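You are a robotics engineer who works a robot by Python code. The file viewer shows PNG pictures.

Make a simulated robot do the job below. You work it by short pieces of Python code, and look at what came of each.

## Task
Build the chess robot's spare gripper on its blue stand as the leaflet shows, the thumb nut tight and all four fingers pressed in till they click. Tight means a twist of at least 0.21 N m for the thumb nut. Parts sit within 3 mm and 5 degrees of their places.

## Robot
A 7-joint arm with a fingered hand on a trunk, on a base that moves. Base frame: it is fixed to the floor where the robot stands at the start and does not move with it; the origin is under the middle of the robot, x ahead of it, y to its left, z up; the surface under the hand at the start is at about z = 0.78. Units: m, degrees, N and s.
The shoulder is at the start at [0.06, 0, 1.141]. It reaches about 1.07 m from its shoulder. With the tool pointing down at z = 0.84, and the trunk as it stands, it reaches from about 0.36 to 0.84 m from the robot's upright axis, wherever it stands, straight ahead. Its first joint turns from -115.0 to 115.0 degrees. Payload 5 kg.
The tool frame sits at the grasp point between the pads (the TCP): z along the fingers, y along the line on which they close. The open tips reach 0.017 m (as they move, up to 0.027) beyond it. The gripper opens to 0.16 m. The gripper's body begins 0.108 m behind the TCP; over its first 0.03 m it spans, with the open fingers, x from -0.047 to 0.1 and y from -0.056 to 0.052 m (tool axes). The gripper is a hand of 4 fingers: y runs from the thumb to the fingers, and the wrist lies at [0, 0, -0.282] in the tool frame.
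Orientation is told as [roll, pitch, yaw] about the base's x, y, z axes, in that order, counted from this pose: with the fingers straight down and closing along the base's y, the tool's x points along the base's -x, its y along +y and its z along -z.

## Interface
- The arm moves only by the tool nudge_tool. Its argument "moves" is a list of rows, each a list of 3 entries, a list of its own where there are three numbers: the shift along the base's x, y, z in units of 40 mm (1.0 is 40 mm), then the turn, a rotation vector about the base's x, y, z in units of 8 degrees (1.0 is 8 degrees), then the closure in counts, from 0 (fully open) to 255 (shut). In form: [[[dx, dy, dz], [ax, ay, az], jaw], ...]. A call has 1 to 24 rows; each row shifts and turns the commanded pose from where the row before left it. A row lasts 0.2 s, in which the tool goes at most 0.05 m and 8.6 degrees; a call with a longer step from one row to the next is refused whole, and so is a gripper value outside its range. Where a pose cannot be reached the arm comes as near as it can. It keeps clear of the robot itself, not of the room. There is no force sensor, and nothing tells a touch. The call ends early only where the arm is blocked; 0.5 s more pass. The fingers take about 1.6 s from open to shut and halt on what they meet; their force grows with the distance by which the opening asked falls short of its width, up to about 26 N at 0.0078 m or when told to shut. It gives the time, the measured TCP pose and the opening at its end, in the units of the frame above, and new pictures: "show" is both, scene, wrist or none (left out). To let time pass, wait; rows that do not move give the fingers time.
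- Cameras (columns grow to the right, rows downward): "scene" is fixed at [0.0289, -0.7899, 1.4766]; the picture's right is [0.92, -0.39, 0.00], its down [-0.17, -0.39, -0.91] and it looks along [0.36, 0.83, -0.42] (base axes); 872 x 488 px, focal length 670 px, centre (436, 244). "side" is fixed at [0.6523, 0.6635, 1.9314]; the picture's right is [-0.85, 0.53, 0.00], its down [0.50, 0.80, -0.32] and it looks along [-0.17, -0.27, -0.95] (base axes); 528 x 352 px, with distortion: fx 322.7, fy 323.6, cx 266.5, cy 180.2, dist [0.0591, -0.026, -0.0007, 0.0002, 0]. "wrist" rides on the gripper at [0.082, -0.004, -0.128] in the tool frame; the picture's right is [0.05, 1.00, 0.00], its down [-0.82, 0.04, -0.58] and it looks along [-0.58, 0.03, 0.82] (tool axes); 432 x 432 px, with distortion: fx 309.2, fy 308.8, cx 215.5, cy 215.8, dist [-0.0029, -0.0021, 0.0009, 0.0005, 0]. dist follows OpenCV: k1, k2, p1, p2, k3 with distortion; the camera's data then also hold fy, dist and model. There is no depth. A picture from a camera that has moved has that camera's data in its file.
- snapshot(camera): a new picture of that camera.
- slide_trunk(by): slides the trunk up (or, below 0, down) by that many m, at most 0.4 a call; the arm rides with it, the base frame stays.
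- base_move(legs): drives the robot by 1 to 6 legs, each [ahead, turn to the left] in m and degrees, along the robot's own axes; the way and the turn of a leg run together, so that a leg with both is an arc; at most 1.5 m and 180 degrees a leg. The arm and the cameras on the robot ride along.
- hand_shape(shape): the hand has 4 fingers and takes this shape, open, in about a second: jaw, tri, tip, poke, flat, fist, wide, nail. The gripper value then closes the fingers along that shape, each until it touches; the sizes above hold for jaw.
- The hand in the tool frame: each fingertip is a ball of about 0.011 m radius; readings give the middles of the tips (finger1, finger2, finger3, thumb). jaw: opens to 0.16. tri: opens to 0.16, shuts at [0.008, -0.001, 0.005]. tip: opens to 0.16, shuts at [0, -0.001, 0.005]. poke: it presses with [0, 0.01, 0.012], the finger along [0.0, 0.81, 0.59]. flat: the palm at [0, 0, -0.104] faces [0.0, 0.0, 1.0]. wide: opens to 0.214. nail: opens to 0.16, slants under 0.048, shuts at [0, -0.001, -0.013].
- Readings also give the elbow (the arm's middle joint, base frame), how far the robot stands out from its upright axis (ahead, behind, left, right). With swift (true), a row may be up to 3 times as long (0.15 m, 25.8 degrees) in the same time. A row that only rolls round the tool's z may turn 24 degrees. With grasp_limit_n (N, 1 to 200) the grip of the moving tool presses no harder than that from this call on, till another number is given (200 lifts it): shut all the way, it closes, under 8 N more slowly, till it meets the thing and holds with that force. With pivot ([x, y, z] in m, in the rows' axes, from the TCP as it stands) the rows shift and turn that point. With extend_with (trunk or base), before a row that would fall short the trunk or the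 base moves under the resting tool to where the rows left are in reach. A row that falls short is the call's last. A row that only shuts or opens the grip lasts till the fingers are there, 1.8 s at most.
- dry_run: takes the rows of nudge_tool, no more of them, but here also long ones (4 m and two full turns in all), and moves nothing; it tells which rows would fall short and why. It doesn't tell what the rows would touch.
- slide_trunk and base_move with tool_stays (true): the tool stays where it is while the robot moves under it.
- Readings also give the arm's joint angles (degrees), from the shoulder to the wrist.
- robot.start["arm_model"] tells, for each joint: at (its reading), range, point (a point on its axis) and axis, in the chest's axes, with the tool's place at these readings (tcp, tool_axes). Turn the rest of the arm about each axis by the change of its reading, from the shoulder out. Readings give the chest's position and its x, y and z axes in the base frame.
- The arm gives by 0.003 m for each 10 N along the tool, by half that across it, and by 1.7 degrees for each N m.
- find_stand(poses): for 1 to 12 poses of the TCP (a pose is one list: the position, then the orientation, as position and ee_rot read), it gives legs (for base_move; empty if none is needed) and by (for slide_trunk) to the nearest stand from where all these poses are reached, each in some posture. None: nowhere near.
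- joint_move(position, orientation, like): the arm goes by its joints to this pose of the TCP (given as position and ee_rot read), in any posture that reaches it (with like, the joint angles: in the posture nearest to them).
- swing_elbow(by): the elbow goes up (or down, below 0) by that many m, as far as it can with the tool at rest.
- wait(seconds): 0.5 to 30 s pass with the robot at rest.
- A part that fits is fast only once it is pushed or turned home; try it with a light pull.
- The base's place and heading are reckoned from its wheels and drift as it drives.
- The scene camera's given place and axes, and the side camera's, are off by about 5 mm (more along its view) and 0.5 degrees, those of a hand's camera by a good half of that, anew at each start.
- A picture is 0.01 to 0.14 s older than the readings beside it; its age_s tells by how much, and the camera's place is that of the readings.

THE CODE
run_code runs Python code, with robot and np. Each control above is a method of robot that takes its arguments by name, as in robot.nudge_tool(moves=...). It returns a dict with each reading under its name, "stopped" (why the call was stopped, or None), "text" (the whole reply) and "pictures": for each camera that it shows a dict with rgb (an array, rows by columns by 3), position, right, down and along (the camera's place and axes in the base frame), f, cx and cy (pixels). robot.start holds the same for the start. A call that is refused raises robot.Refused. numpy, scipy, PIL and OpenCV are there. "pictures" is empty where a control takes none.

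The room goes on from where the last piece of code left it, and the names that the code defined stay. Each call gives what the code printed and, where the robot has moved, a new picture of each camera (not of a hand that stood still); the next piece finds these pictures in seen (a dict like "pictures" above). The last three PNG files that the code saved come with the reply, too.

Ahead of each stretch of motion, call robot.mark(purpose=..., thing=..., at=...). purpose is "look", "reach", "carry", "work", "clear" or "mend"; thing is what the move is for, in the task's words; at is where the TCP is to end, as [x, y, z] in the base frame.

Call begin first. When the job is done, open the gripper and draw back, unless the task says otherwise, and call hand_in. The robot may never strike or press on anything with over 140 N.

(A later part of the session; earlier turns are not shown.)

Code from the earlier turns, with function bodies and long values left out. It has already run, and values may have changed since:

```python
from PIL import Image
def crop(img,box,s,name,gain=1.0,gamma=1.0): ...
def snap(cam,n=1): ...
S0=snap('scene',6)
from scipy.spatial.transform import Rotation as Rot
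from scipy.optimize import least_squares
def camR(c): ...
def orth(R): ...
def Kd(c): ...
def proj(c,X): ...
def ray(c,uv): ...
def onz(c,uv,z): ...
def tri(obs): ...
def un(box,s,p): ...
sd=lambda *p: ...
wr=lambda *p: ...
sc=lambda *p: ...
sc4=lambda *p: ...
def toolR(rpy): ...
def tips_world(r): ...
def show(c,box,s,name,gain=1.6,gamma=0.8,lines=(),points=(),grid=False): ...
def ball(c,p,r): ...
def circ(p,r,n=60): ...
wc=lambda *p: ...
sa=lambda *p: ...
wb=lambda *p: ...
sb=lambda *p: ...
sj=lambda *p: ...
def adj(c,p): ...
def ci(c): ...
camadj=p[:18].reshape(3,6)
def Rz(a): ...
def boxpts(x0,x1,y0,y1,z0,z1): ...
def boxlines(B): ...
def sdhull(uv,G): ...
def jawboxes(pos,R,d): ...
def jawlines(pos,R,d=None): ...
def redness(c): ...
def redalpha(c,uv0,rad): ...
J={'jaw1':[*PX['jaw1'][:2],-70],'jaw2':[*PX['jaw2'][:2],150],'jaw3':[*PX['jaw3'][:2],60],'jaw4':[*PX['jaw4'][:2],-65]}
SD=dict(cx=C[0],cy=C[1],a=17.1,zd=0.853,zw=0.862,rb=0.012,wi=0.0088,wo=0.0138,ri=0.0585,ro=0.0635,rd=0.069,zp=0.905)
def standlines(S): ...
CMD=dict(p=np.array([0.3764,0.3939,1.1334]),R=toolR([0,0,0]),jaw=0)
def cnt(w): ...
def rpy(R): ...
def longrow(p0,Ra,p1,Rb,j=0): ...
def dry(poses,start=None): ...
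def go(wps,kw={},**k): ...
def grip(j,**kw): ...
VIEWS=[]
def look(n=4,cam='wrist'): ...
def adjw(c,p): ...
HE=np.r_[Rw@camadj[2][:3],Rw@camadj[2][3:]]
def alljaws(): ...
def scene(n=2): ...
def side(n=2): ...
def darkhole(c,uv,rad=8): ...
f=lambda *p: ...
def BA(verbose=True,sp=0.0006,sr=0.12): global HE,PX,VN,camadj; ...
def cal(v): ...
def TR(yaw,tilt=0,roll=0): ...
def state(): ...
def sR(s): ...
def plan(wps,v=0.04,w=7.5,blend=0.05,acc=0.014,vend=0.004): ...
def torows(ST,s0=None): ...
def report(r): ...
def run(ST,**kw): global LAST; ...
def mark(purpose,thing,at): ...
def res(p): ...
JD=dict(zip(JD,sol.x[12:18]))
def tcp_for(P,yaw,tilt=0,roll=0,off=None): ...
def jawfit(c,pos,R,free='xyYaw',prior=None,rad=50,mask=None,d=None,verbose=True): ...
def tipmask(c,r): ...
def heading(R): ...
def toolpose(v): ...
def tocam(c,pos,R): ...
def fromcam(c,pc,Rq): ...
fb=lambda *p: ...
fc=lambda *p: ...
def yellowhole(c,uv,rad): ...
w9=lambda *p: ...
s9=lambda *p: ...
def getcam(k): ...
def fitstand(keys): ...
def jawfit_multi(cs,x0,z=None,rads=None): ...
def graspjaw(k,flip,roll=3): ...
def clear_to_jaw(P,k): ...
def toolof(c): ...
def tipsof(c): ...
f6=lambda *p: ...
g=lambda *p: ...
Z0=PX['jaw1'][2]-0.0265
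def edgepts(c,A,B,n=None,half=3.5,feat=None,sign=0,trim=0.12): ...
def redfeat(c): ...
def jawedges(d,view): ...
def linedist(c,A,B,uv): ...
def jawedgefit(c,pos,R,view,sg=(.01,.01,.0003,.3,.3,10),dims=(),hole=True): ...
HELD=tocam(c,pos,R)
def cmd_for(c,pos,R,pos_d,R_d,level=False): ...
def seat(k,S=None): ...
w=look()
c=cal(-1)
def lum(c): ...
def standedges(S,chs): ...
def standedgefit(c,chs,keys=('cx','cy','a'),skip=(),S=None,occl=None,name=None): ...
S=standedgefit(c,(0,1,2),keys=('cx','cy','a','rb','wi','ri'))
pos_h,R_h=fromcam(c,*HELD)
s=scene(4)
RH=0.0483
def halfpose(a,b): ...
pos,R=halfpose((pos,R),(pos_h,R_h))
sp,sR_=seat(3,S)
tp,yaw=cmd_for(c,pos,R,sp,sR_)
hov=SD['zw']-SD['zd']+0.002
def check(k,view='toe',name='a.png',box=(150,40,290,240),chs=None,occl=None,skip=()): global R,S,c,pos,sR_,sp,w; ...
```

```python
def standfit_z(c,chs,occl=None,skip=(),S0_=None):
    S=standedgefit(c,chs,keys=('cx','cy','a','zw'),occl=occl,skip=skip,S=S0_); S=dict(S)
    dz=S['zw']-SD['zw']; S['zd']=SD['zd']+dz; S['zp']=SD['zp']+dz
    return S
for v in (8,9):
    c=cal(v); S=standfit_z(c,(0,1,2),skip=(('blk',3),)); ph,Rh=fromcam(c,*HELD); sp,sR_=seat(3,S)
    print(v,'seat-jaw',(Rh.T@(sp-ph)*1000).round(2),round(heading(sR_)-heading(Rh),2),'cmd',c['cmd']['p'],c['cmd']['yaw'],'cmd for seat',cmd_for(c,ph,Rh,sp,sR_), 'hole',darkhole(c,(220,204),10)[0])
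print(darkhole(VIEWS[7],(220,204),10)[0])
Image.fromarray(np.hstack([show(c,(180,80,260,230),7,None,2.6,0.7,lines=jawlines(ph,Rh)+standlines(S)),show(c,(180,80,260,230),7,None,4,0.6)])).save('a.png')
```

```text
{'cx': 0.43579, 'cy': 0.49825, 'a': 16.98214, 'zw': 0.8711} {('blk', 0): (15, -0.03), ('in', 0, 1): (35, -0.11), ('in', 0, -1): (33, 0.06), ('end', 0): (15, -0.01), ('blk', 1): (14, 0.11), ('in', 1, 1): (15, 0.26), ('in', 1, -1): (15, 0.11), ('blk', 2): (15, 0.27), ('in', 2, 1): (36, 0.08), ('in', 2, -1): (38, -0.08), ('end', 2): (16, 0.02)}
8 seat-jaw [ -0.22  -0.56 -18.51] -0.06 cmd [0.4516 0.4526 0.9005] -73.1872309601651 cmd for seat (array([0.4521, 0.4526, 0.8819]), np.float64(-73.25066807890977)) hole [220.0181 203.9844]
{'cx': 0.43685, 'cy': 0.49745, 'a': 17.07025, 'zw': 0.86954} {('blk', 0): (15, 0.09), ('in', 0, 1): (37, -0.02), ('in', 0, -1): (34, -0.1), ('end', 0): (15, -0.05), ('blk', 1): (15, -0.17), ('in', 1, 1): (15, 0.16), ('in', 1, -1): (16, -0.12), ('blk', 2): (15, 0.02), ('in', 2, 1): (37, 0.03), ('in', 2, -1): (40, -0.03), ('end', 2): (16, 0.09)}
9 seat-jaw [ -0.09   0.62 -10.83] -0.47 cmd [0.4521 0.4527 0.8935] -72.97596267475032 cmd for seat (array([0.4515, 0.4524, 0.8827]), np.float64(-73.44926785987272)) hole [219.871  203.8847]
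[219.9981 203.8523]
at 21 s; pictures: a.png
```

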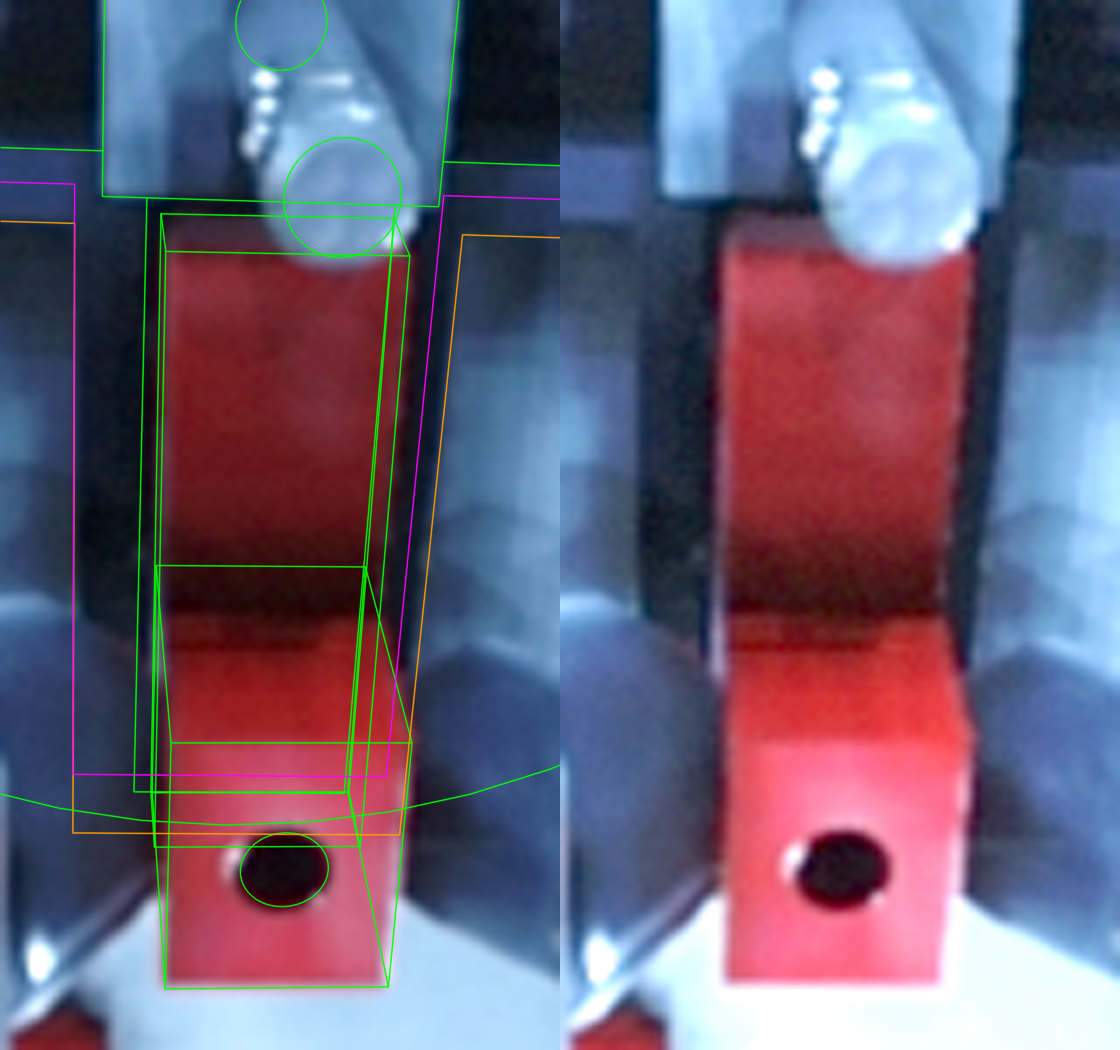

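```python
tp,yaw=cmd_for(c,ph,Rh,sp,sR_); yaw=CMD['yaw']+0.7*(yaw-CMD['yaw'])
s=state(); ST=[]
z0=s[2]; z1=tp[2]+0.0042
for z in [z0-0.0003,z0-0.0012]+list(np.linspace(z0-0.0012,z1,4)[1:]):
    q=s.copy(); q[:2]=tp[:2]; q[2]=z; q[3]=yaw; ST.append(q)
r=run(ST)
def check2(k,name='a.png',chs=None,skip=None,occl=None,box=(180,80,260,230)):
    global w,c,ph,Rh,S,sp,sR_
    w=look(); c=cal(-1); ph,Rh=fromcam(c,*HELD)
    S=standfit_z(c,chs if chs is not None else [i for i in range(4) if i!=k],skip=skip if skip is not None else (('blk',k),),occl=occl)
    sp,sR_=seat(k,S); hp=proj(c,ph+Rh@[0,0,JD['ht']])[0]
    print('seat-jaw mm',(Rh.T@(sp-ph)*1000).round(2),'dyaw',round((heading(sR_)-heading(Rh)+180)%360-180,2),'tilt',Rot.from_matrix(sR_.T@Rh).as_euler('xyz',degrees=True).round(2),'hole moved px',(darkhole(c,hp,10)[0]-hp).round(2))
    Image.fromarray(np.hstack([show(c,box,7,None,2.6,0.7,lines=jawlines(ph,Rh)+standlines(S)),show(c,box,7,None,4,0.6)])).save(name)
check2(3)
s=scene(4); show(s,(345,205,420,265),14,'b.png',2.0,0.7)
```

```text
t 22.1 pos [0.4506, 0.4533, 0.8864] rot [4.0, 0.1, -73.4] err mm [-0.9  0.9 -0.5] deg [ 0.1   0.03 -0.09] w 0.0126 stopped None
   tips [-0.0004, 0.0157, 0.0067] [-0.0003, -0.0192, 0.0042] joints [-42.5, 39.4, 10.3, 95.7, -25.7, 49.7, 29.8] chest [0.0014, 0.0004, 1.1408]
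{'cx': 0.43635, 'cy': 0.49833, 'a': 16.93035, 'zw': 0.87002} {('blk', 0): (16, 0.11), ('in', 0, 1): (38, -0.05), ('in', 0, -1): (36, -0.07), ('end', 0): (16, -0.09), ('blk', 1): (16, -0.21), ('in', 1, 1): (15, 0.05), ('in', 1, -1): (16, 0.13), ('blk', 2): (16, 0.18), ('in', 2, 1): (39, 0.07), ('in', 2, -1): (42, -0.01), ('end', 2): (17, 0.08)}
seat-jaw mm [ 0.49 -0.38 -4.17] dyaw -0.05 tilt [ 0.36 -0.12  0.05] hole moved px [-0.27  0.44]
at 22 s; pictures: scene, wrist, side, a.png, b.png
```

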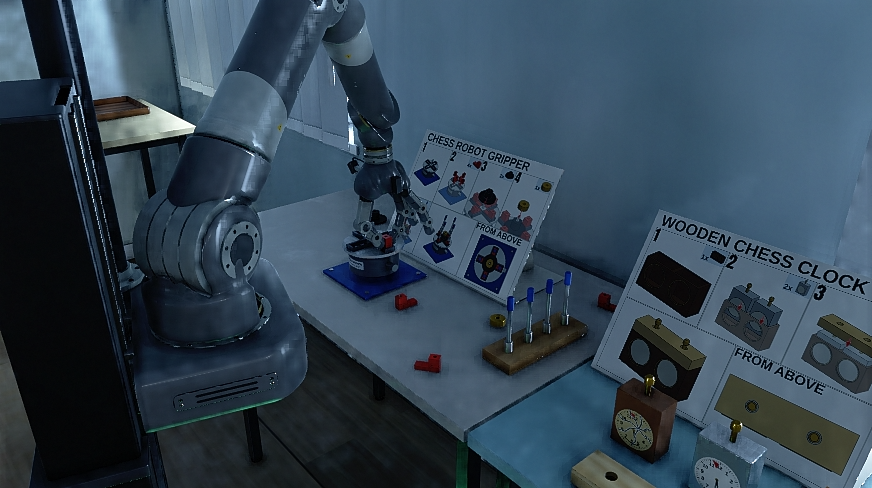

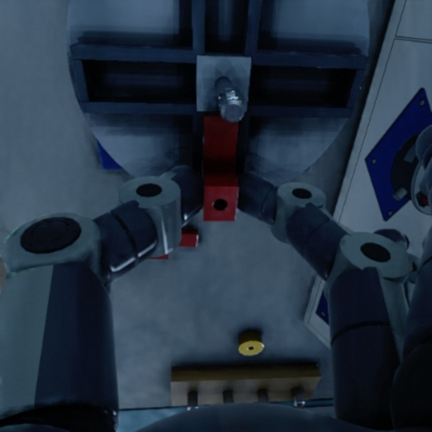

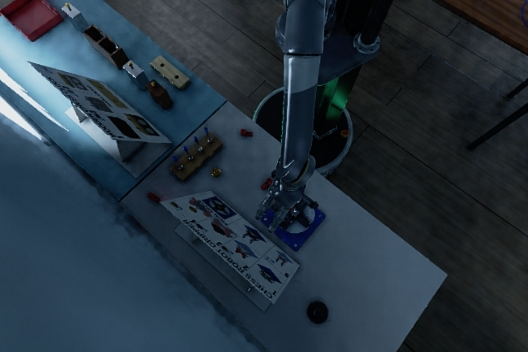

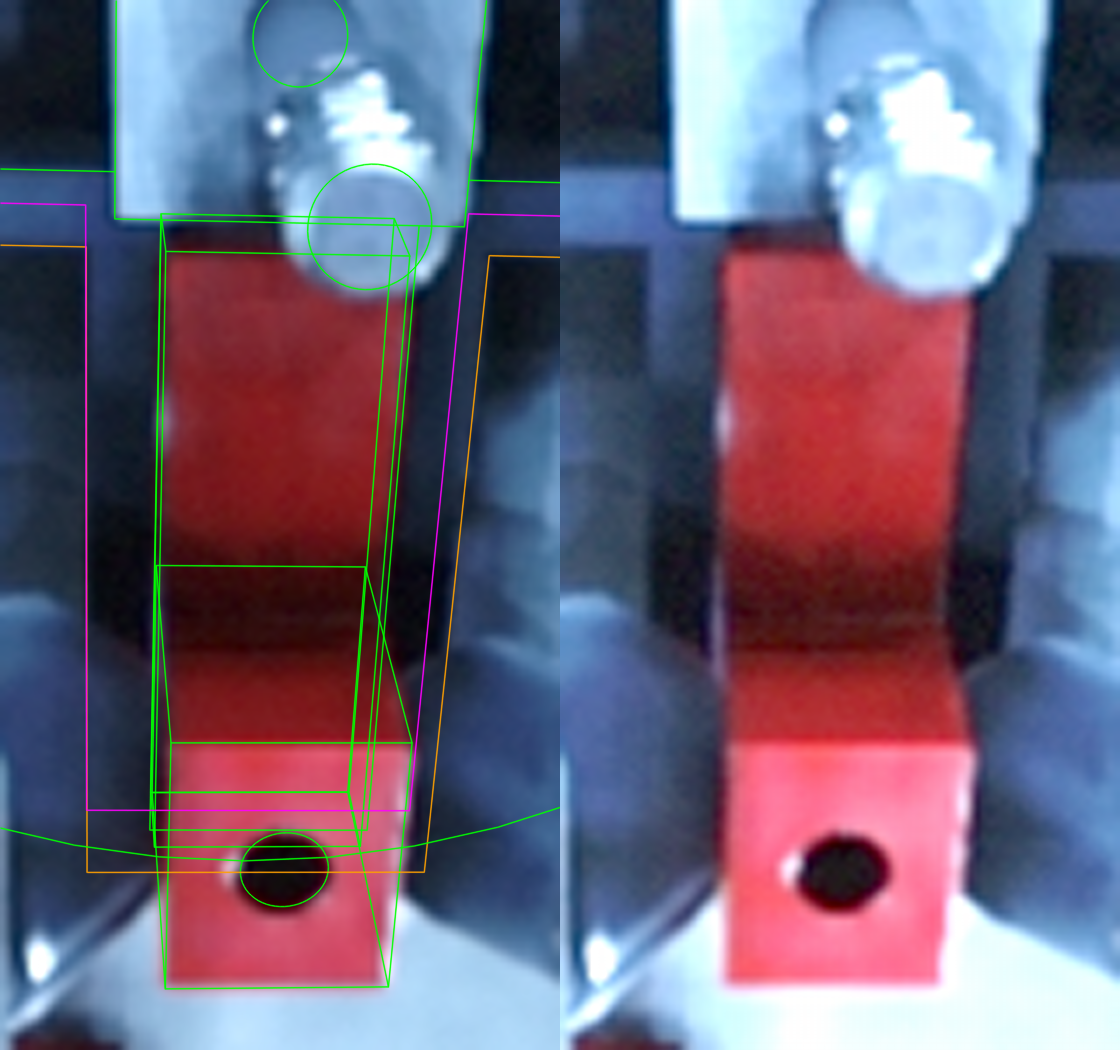

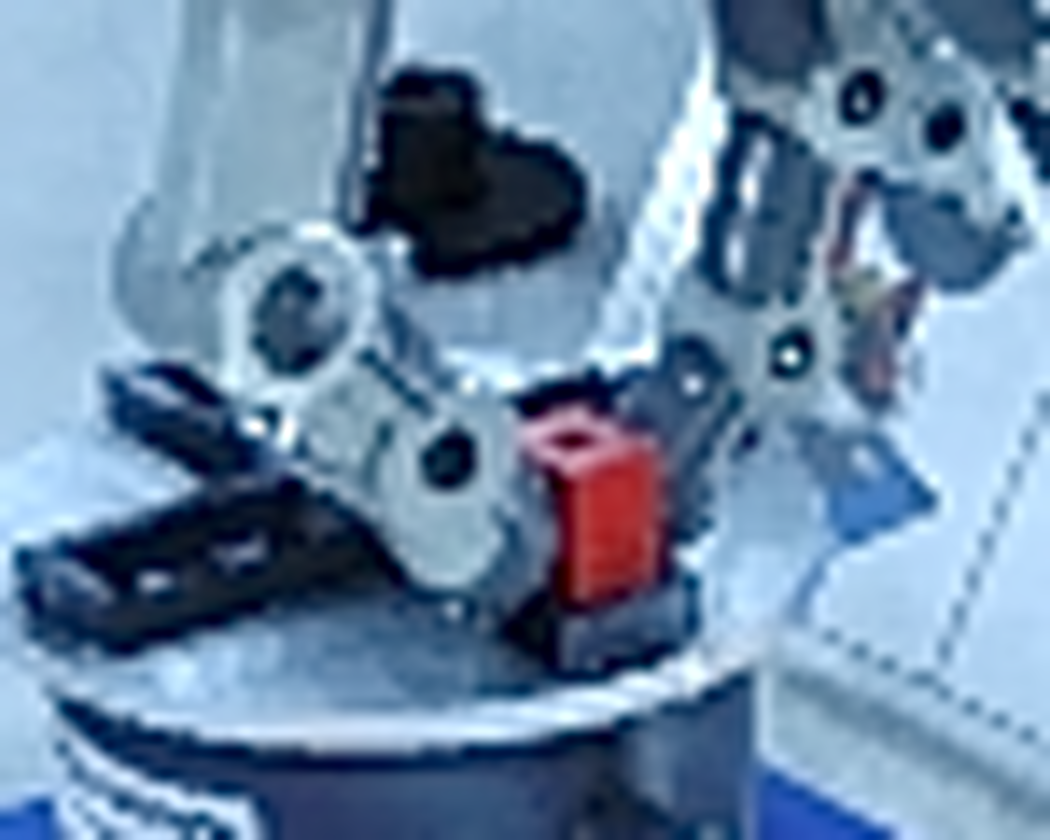

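```python
s=state(); s[2]-=0.001
mark('clear','red jaw in the right channel',s[:3]+[0,0,0.05])
s2=s.copy(); s2[5]=cnt(0.032)
r=run([s,s2])
w=look(); c=cal(-1); S=standfit_z(c,(0,1,2),skip=(('blk',3),)); sp,sR_=seat(3,S)
show(c,(170,80,270,230),7,'a.png',2.6,0.7,lines=jawlines(sp,sR_)+standlines(S))
s=scene(4); show(s,(345,205,420,265),14,'b.png',2.0,0.7,lines=jawlines(sp,sR_))
hp=proj(c,sp+[0,0,JD['ht']])[0]; print(hp,darkhole(c,hp,10))
```

```text
t 23.8 pos [0.4506, 0.4534, 0.8864] rot [4.0, 0.1, -73.4] err mm [-0.9  1.   0.5] deg [ 0.1   0.03 -0.09] w 0.0315 stopped None
   tips [0.0005, 0.0258, 0.0078] [0.0001, -0.028, 0.004] joints [-42.5, 39.4, 10.3, 95.7, -25.8, 49.6, 29.8] chest [0.0014, 0.0003, 1.1408]
{'cx': 0.43633, 'cy': 0.49832, 'a': 16.94275, 'zw': 0.87009} {('blk', 0): (16, 0.17), ('in', 0, 1): (38, -0.04), ('in', 0, -1): (36, -0.08), ('end', 0): (16, -0.02), ('blk', 1): (16, -0.17), ('in', 1, 1): (15, 0.34), ('in', 1, -1): (16, -0.11), ('blk', 2): (16, 0.36), ('in', 2, 1): (39, 0.11), ('in', 2, -1): (42, -0.05), ('end', 2): (17, 0.11)}
[219.6139 198.5063] (array([219.8475, 199.7448]), np.float64(6.169247257991017))
at 24 s; pictures: scene, wrist, side, a.png, b.png
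```

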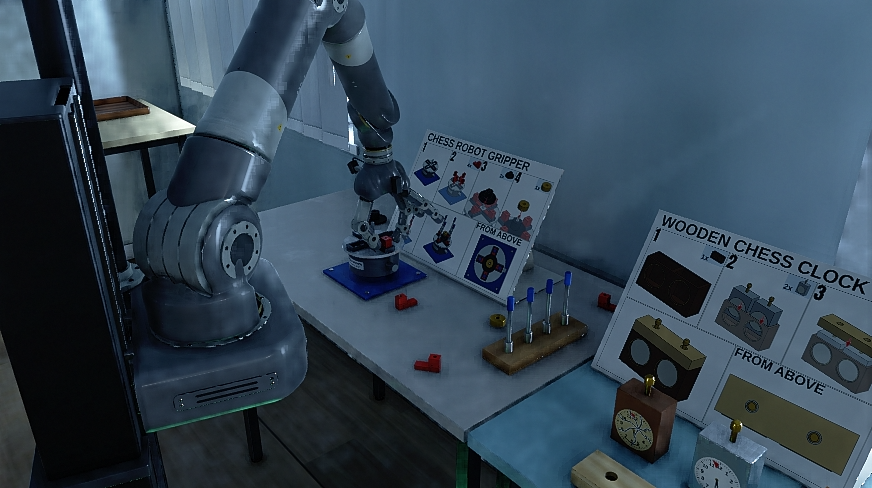

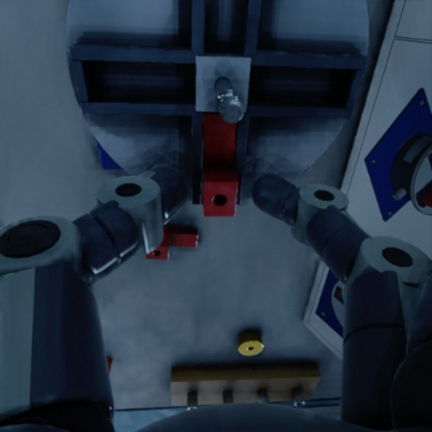

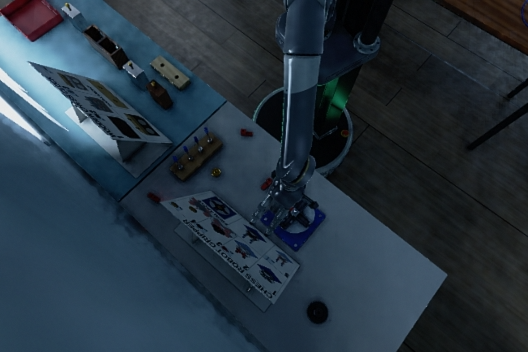

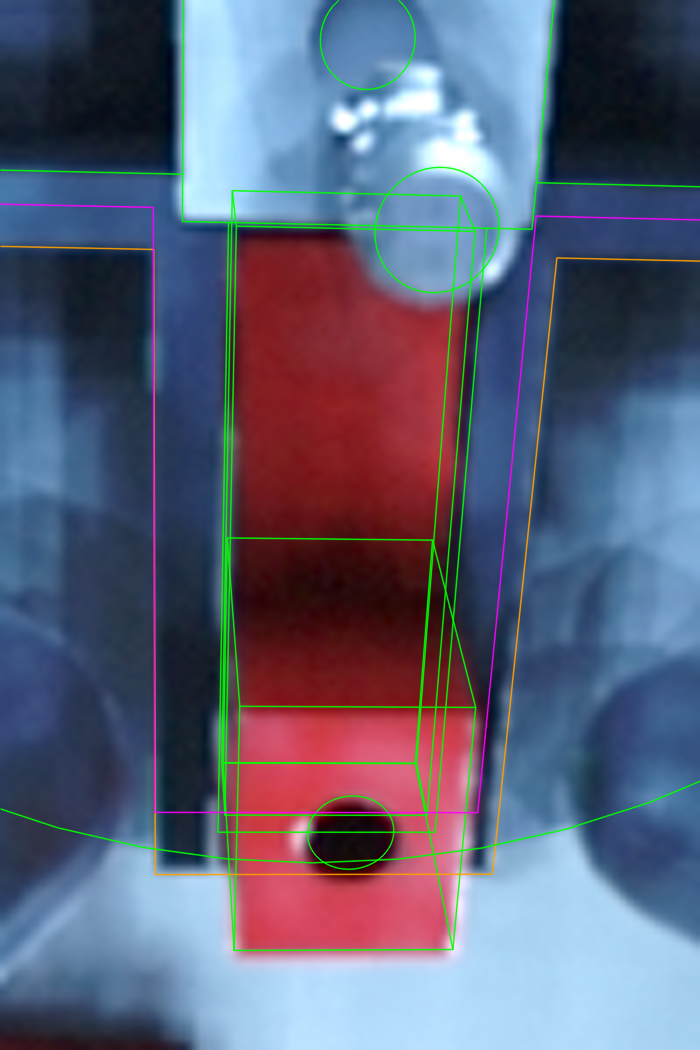

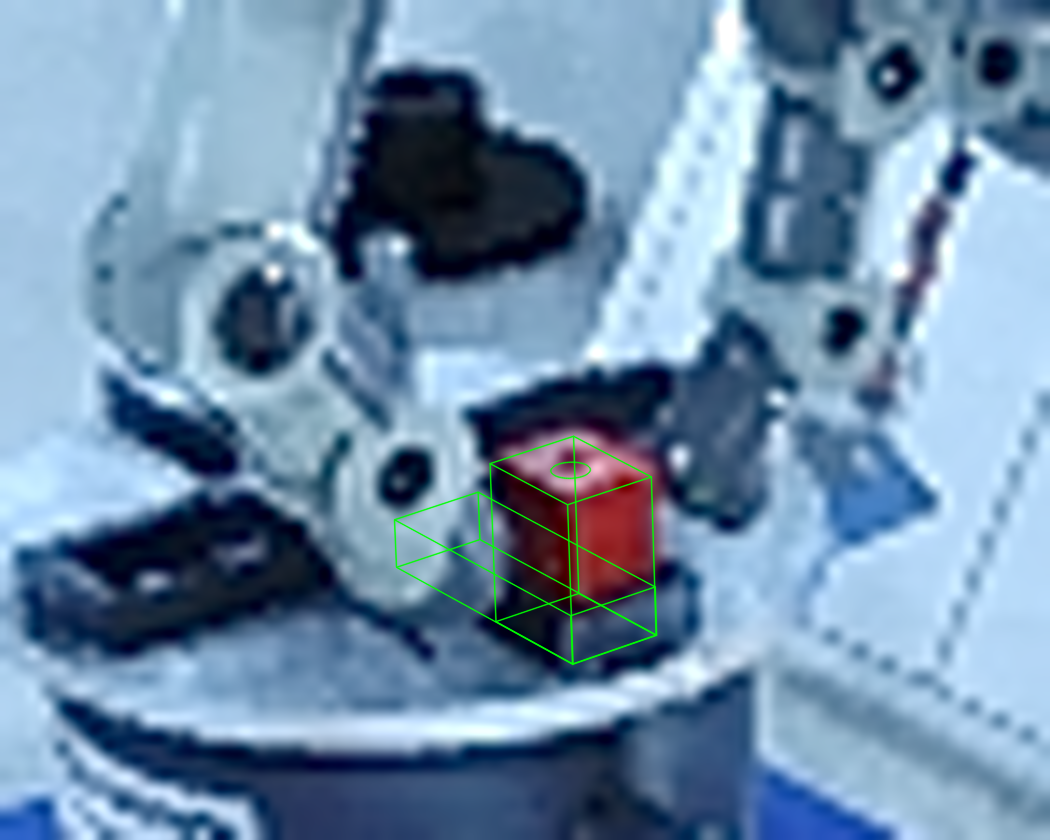

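```python
SD.update(cx=0.4364,cy=0.4980,zw=0.8704,zd=0.8613,zp=0.9098)
S1=adj(S0,camadj[0])
def in_tool(cam,uv,view,xplane):
    p,Rt=toolof(VIEWS[view]); v=ray(cam,uv)[0]; o=Rt.T@(cam['position']-p); d=Rt.T@v
    return o+d*(xplane-o[0])/d[0]
g=lambda *p:un((385,260),8,p)
for nm,uv in dict(knuckle=(122,296),knuckle_out=(68,285),joint2=(228,420),base=(150,105),f2j1=(620,296),f2j2=(568,440),tip=(268,535)).items():
    print(nm,in_tool(S1,g(*uv),5,-0.012))
sa_=scene(3)
J['jaw1']=jawfit_multi([sa_,cal(7),side(2)],J['jaw1']); J['jaw2']=jawfit_multi([sa_,cal(7),cal(1),cal(2)],J['jaw2']); print(J)
hu=darkhole(VIEWS[7],proj(cal(7),[*J['jaw1'][:2],Z0+JD['ht']])[0],14)[0]; print(onz(cal(7),hu,Z0+JD['ht']))
show(cal(7),(0,0,120,80),8,'a.png',2.2,0.7,lines=alljaws())
tp,yaw=graspjaw('jaw1',-180,3); Rt=TR(yaw,0,3); print(tp,yaw)
for q in ([0,-0.08,-0.04],[0.013,-0.08,-0.04],[-0.013,-0.08,-0.04]):
    P=tp+Rt@q; print(P,np.hypot(P[0]-SD['cx'],P[1]-SD['cy']))
```

```text
knuckle [-0.012  -0.0617 -0.0515]
knuckle_out [-0.012  -0.0745 -0.0545]
joint2 [-0.012  -0.0389 -0.0176]
base [-0.012  -0.0505 -0.1024]
f2j1 [-0.012   0.0572 -0.0514]
f2j2 [-0.012   0.0428 -0.0123]
tip [-0.012  -0.0317  0.0145]
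{'jaw1': array([ 0.4398,  0.3381, 11.1874]), 'jaw2': array([  0.4175,   0.1118, 142.5741]), 'jaw3': array([ 0.4723,  0.2414, 59.8864]), 'jaw4': array([  0.8209,   0.177 , -57.0222])}
[0.4398 0.3379 0.8087]
[0.4412 0.3366 0.8041] -168.81262792810287
[0.4252 0.417  0.8399] 0.08176423765089652
[0.438  0.4195 0.8399] 0.07849355465007957
[0.4125 0.4145 0.8399] 0.08687659636322974
at 24 s; pictures: a.png
```

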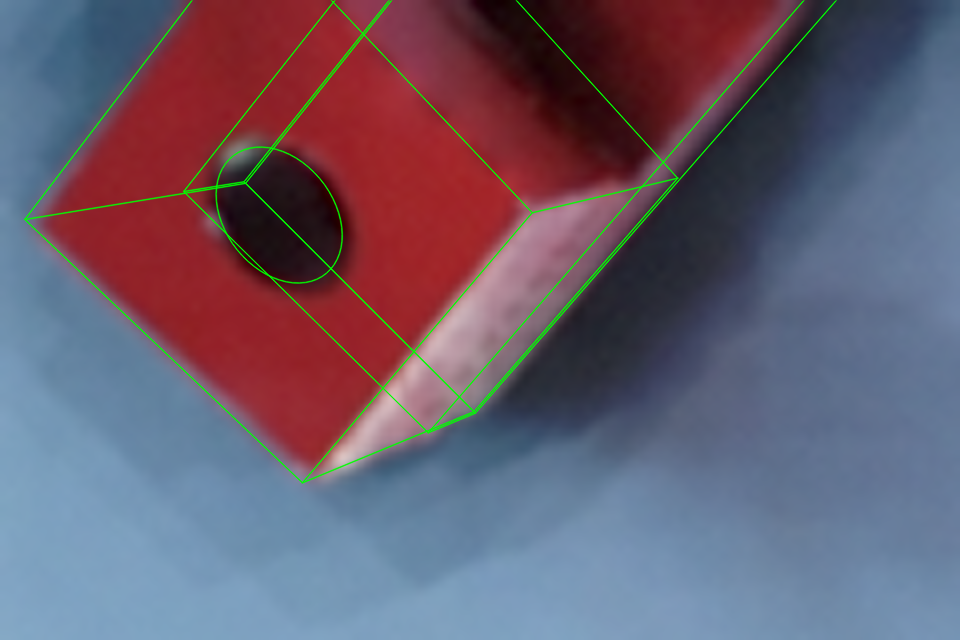

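```python
tp,yaw=graspjaw('jaw1',-180,3)
mark('mend','red jaw that slipped onto the table',tp)
r=go([dict(dp=[0,0,0.06],blend=0.025),dict(p=tp+[0,-0.004,0.13],yaw=yaw,roll=3),dict(p=tp,jaw=cnt(0.028))],blend=0.04,acc=0.011,vend=0.002)
def pregrasp(k,box=(150,90,290,260)):
    global w,c
    w=look(); c=cal(-1); tw=tipsof(w)
    pos=np.array([*J[k][:2],Z0])
    show(c,box,6,'a.png',2.2,0.7,lines=jawlines(pos,Rz(J[k][2])))
    print('hole px',darkhole(c,proj(c,pos+[0,0,JD['ht']])[0],11),'(centred: about 219, 203)')
pregrasp('jaw1')
```

```text
20 rows
t 28.3 pos [0.4409, 0.3363, 0.8045] rot [3.0, -0.2, -168.8] err mm [-0.3 -0.3  0.4] deg [-0.04  0.2   0.01] w 0.0297 stopped None
   tips [0.0009, 0.0247, 0.0065] [-0.0001, -0.027, 0.0039] joints [-50.3, 41.5, -9.1, 108.5, -2.9, 37.4, 107.0] chest [0.0013, 0.0002, 1.1408]
hole px (array([217.409 , 202.1953]), np.float64(6.373048446803289)) (centred: about 219, 203)
at 28 s; pictures: scene, wrist, side, a.png
```

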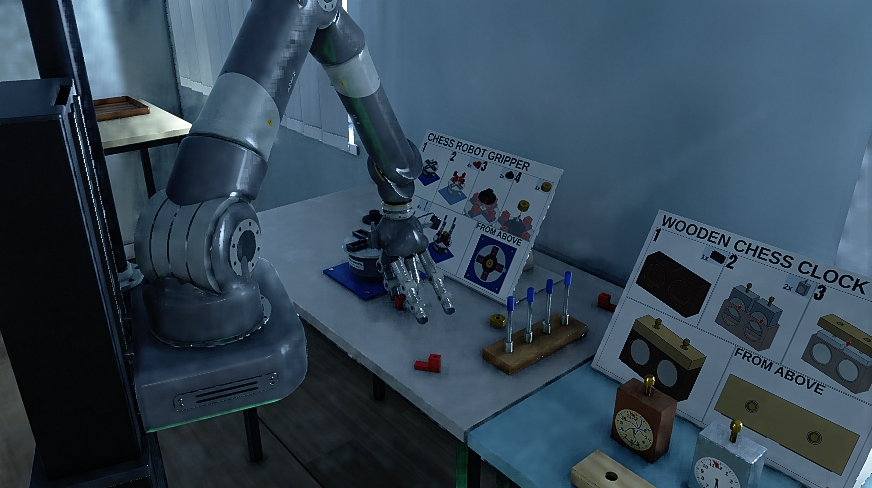

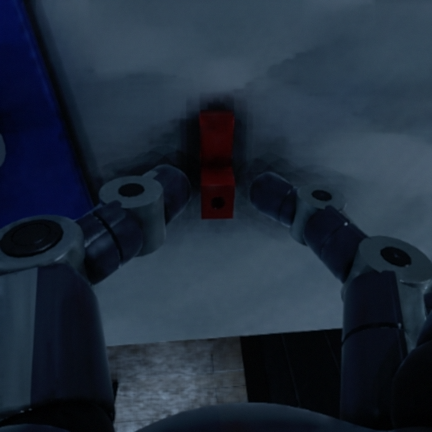

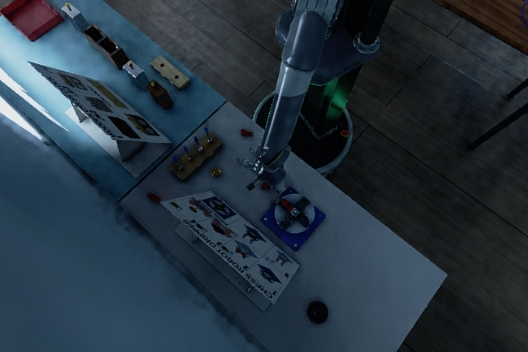

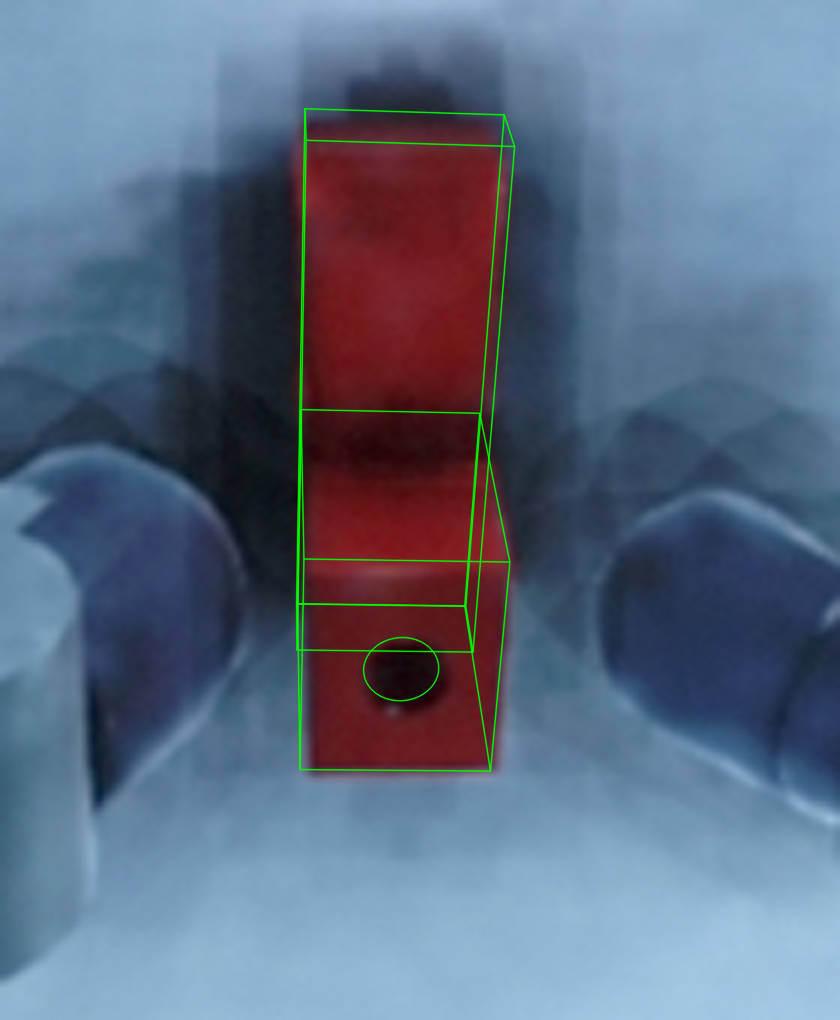

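```python
def cal2(v=-1,wt=0.6):
    if v<0: v+=len(VIEWS)
    c=dict(VIEWS[v]); p,Rt=toolof(c)
    c['position']=c['position']+wt*(c['cmd']['p']-p)
    return adjw(c,HE)
def jawedges(d,view):
    l,wt,wf,lf,ht,hf=d['lt']/2,d['wt']/2,d['wf']/2,d['lf'],d['ht'],d['hf']
    E=[([l+.006,wf,hf],[lf,wf,hf]),([l+.006,-wf,hf],[lf,-wf,hf]),([-l,wt,ht],[l,wt,ht]),([-l,-wt,ht],[l,-wt,ht])]
    if view=='toe': E+=[([-l,-wt,ht],[-l,wt,ht])]
    else: E=[([l+.015,wf,hf],[lf,wf,hf]),([l+.015,-wf,hf],[lf,-wf,hf])]+E[2:]+[([lf,-wf,hf],[lf,wf,hf]),([-l,wf,0.003],[-l,wt,ht]),([-l,-wf,0.003],[-l,-wt,ht])]
    return np.array(E,float)
def pinchjaw(k,view='toe'):
    global w,c,pos,R,HELD
    r=grip(255,grasp_limit_n=10)
    w=look(); c=cal2(); pos=np.array([*J[k][:2],Z0]); R=Rz(J[k][2])
    hu=darkhole(c,proj(c,pos+[0,0,JD['ht']])[0],11)[0]; pos[:2]=onz(c,hu,Z0+JD['ht'])[:2]
    pos,R,_=jawedgefit(c,pos,R,view,sg=(.003,.003,.0002,.2,.2,4)); HELD=tocam(c,pos,R); print(pos,heading(R))
    show(c,(170,90,270,250),6,'c.png',2.6,0.7,lines=jawlines(pos,R))
    return r
r=pinchjaw('jaw1')
def check3(k,view='toe',name='a.png',chs=None,skip=None,occl=None,box=(175,70,265,230)):
    global w,c,ph,Rh,S,sp,sR_
    w=look(); c=cal2(); ph,Rh=fromcam(c,*HELD)
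    S=standfit_z(c,chs if chs is not None else [i for i in range(4) if i!=k],skip=skip if skip is not None else (('blk',k),),occl=occl)
    sp,sR_=seat(k,S)
    p2,R2,_=jawedgefit(c,ph,Rh,view,sg=(.001,.001,.0001,.1,.1,1))
    ph,Rh=halfpose((ph,Rh),(p2,R2))
    print('seat-jaw mm',(Rh.T@(sp-ph)*1000).round(2),'dyaw',round((heading(sR_)-heading(Rh)+180)%360-180,2),'tilt',Rot.from_matrix(sR_.T@Rh).as_euler('xyz',degrees=True).round(2))
    Image.fromarray(np.hstack([show(c,box,7,None,2.6,0.7,lines=jawlines(ph,Rh)+standlines(S)),show(c,box,7,None,4,0.6)])).save(name)
if 0.010<r['width']<0.018:
    sp,sR_=seat(2); tp,yaw=cmd_for(c,pos,R,sp,sR_); print(tp,yaw)
    mark('carry','red jaw into the near channel',tp+[0,0,0.004])
    hov=SD['zw']-SD['zd']+0.005
    r=go([dict(p=[*CMD['p'][:2],0.935],blend=0.03),dict(p=[tp[0],tp[1],0.93],yaw=yaw,blend=0.02),dict(p=tp+[0,0,hov])],v=0.03,acc=0.007,vend=0.002)
    check3(2,chs=(0,1))
```

```text
t 30.0 pos [0.4408, 0.3362, 0.8046] rot [3.0, -0.1, -168.8] err mm [-0.4 -0.4  0.5] deg [-0.02  0.1   0.01] w 0.014 stopped None
   tips [0.0002, 0.0153, 0.0057] [0.0003, -0.0195, 0.0042] joints [-50.3, 41.5, -9.1, 108.6, -2.9, 37.4, 107.0] chest [0.0014, 0.0003, 1.1408]
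jaw change [-0.25 -0.32 -0.34] [-0.06  0.04  1.26] edges [0.27, -0.33, 0.2, -0.3, 0.06] hole [ 0.49 -0.  ]
[0.4398 0.3366 0.7817] 12.449333212879798
[0.3915 0.484  0.8837] -164.26196114098266
14 rows
t 33.2 pos [0.3914, 0.4836, 0.8975] rot [3.0, 0.1, -164.2] err mm [-0.1 -0.4 -0.3] deg [ 0.03 -0.1   0.06] w 0.0136 stopped None
   tips [0.0002, 0.0153, 0.0057] [0.0003, -0.0195, 0.0042] joints [-62.2, 39.9, -7.5, 92.4, -12.3, 58.3, 112.8] chest [0.0005, 0.0003, 1.1399]
{'cx': 0.43697, 'cy': 0.49875, 'a': 17.0358, 'zw': 0.871} {('blk', 0): (15, 0.06), ('in', 0, 1): (13, 0.35), ('in', 0, -1): (14, -0.19), ('blk', 1): (15, -0.13), ('in', 1, 1): (36, 0.13), ('in', 1, -1): (39, -0.25), ('end', 1): (16, 0.13), ('blk', 3): (15, -0.2)}
jaw change [ 0.3  -0.1  -0.12] [0.01 0.01 0.35] edges [0.48, -0.56, 0.51, -0.43, 0.07] hole [ 0.05 -0.64]
seat-jaw mm [  0.57  -0.04 -13.2 ] dyaw -0.44 tilt [-0.04 -0.08  0.44]
at 33 s; pictures: scene, wrist, side, c.png, a.png
```

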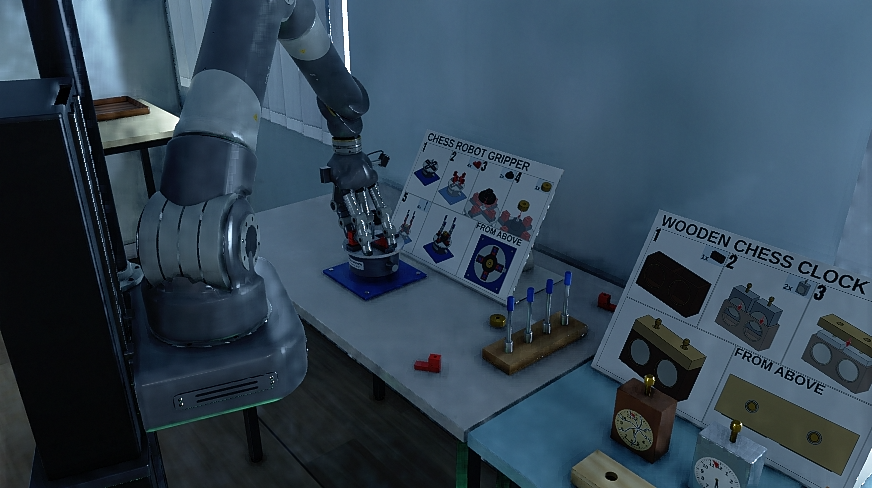

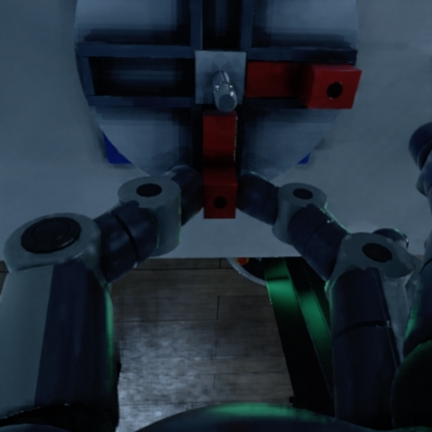

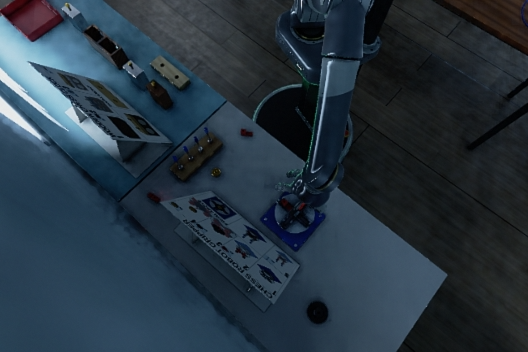

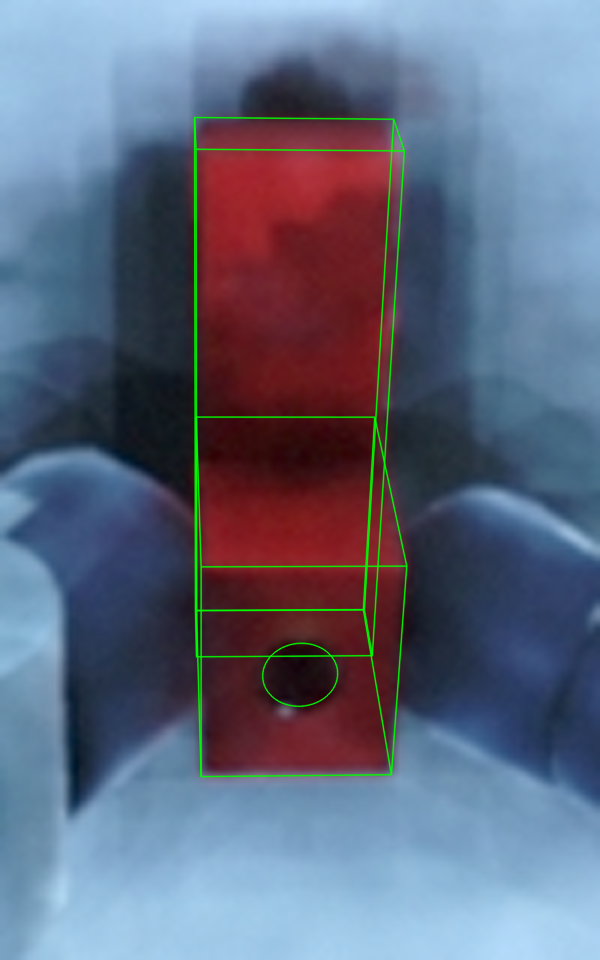

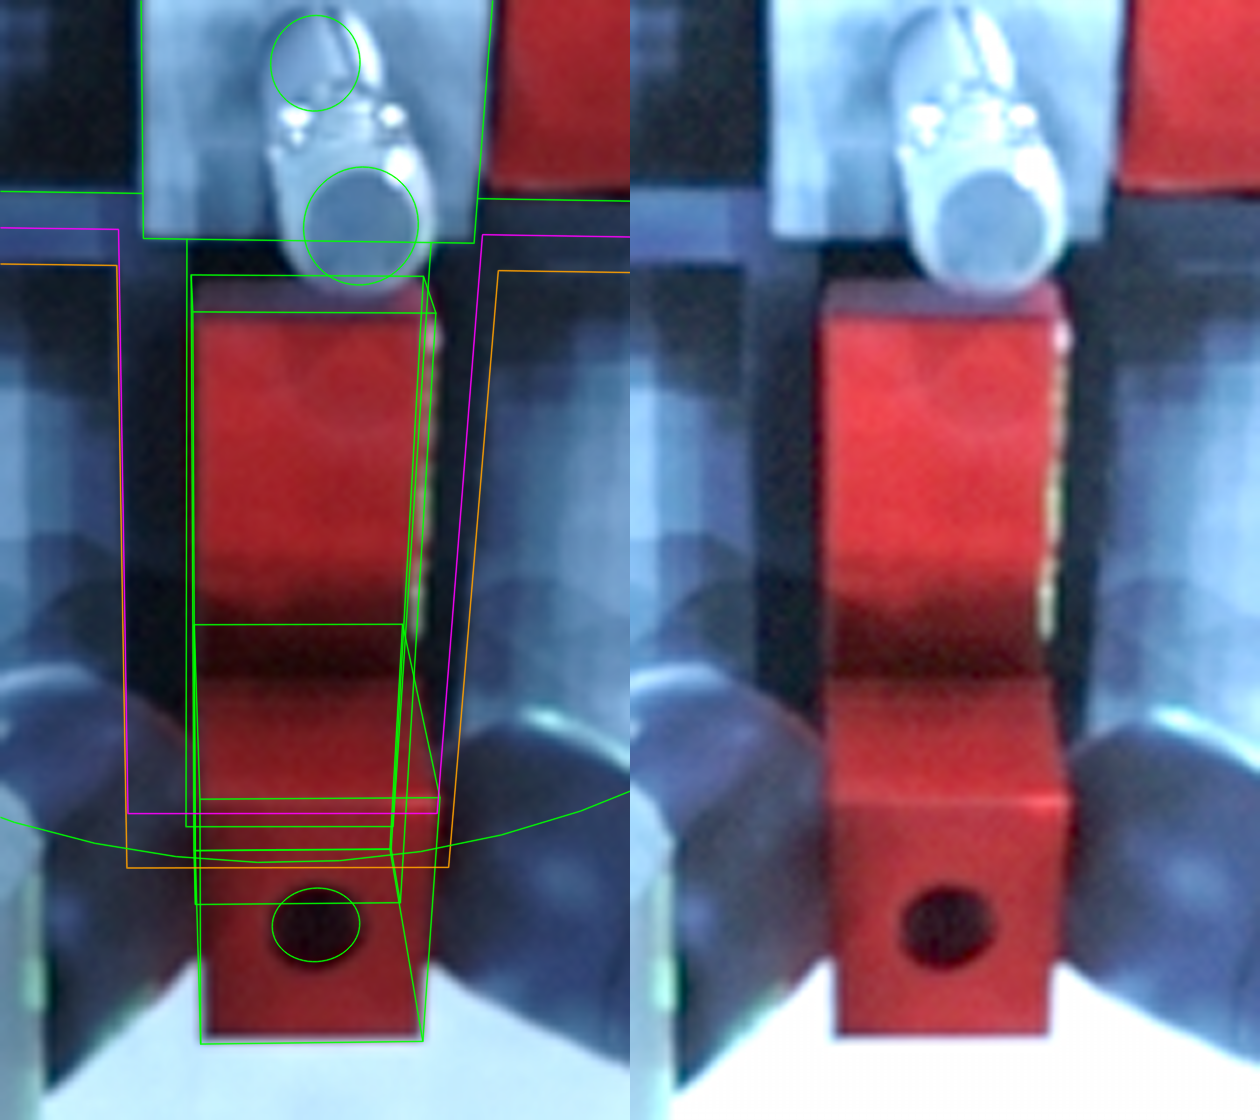

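```python
def insert(extra=(0,0,0),above=0.0032,gain=1.0):
    tp,yaw=cmd_for(c,ph,Rh,sp+sR_@np.array(extra),sR_)
    s=state(); z0=s[2]; z1=tp[2]+above; zr=tp[2]+SD['zw']-SD['zd']+0.0015
    zs=[z0+(zr-z0)*0.5,zr] if z0>zr else [z0]
    zs+=list(np.linspace(zs[-1],z1,5)[1:]); ST=[]
    for z in zs:
        q=s.copy(); q[:2]=s[:2]+gain*(tp[:2]-s[:2]); q[2]=z; q[3]=yaw; ST.append(q)
    return run(ST)
r=insert(extra=(0.0001,0,0))
check3(2,chs=(0,1))
```

```text
t 34.7 pos [0.3907, 0.4846, 0.8895] rot [2.9, 0.1, -164.6] err mm [-1.5  0.5  1.7] deg [ 0.12 -0.07  0.1 ] w 0.0136 stopped None
   tips [0.0002, 0.0153, 0.0057] [0.0003, -0.0195, 0.0042] joints [-62.2, 40.9, -7.6, 92.2, -11.8, 57.4, 113.4] chest [0.0006, 0.0004, 1.1399]
{'cx': 0.43677, 'cy': 0.49828, 'a': 17.06436, 'zw': 0.8705} {('blk', 0): (16, 0.06), ('in', 0, 1): (16, 0.14), ('in', 0, -1): (17, -0.05), ('blk', 1): (16, -0.13), ('in', 1, 1): (38, 0.08), ('in', 1, -1): (41, -0.23), ('end', 1): (16, 0.1), ('blk', 3): (16, -0.13)}
jaw change [ 0.32 -0.1  -0.08] [0.01 0.01 0.03] edges [0.34, -0.38, 0.33, -0.31, 0.05] hole [ 0.17 -0.54]
seat-jaw mm [-0.7  -0.32 -3.84] dyaw 0.3 tilt [-0.14 -0.17 -0.3 ]
at 35 s; pictures: scene, wrist, side, a.png
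```

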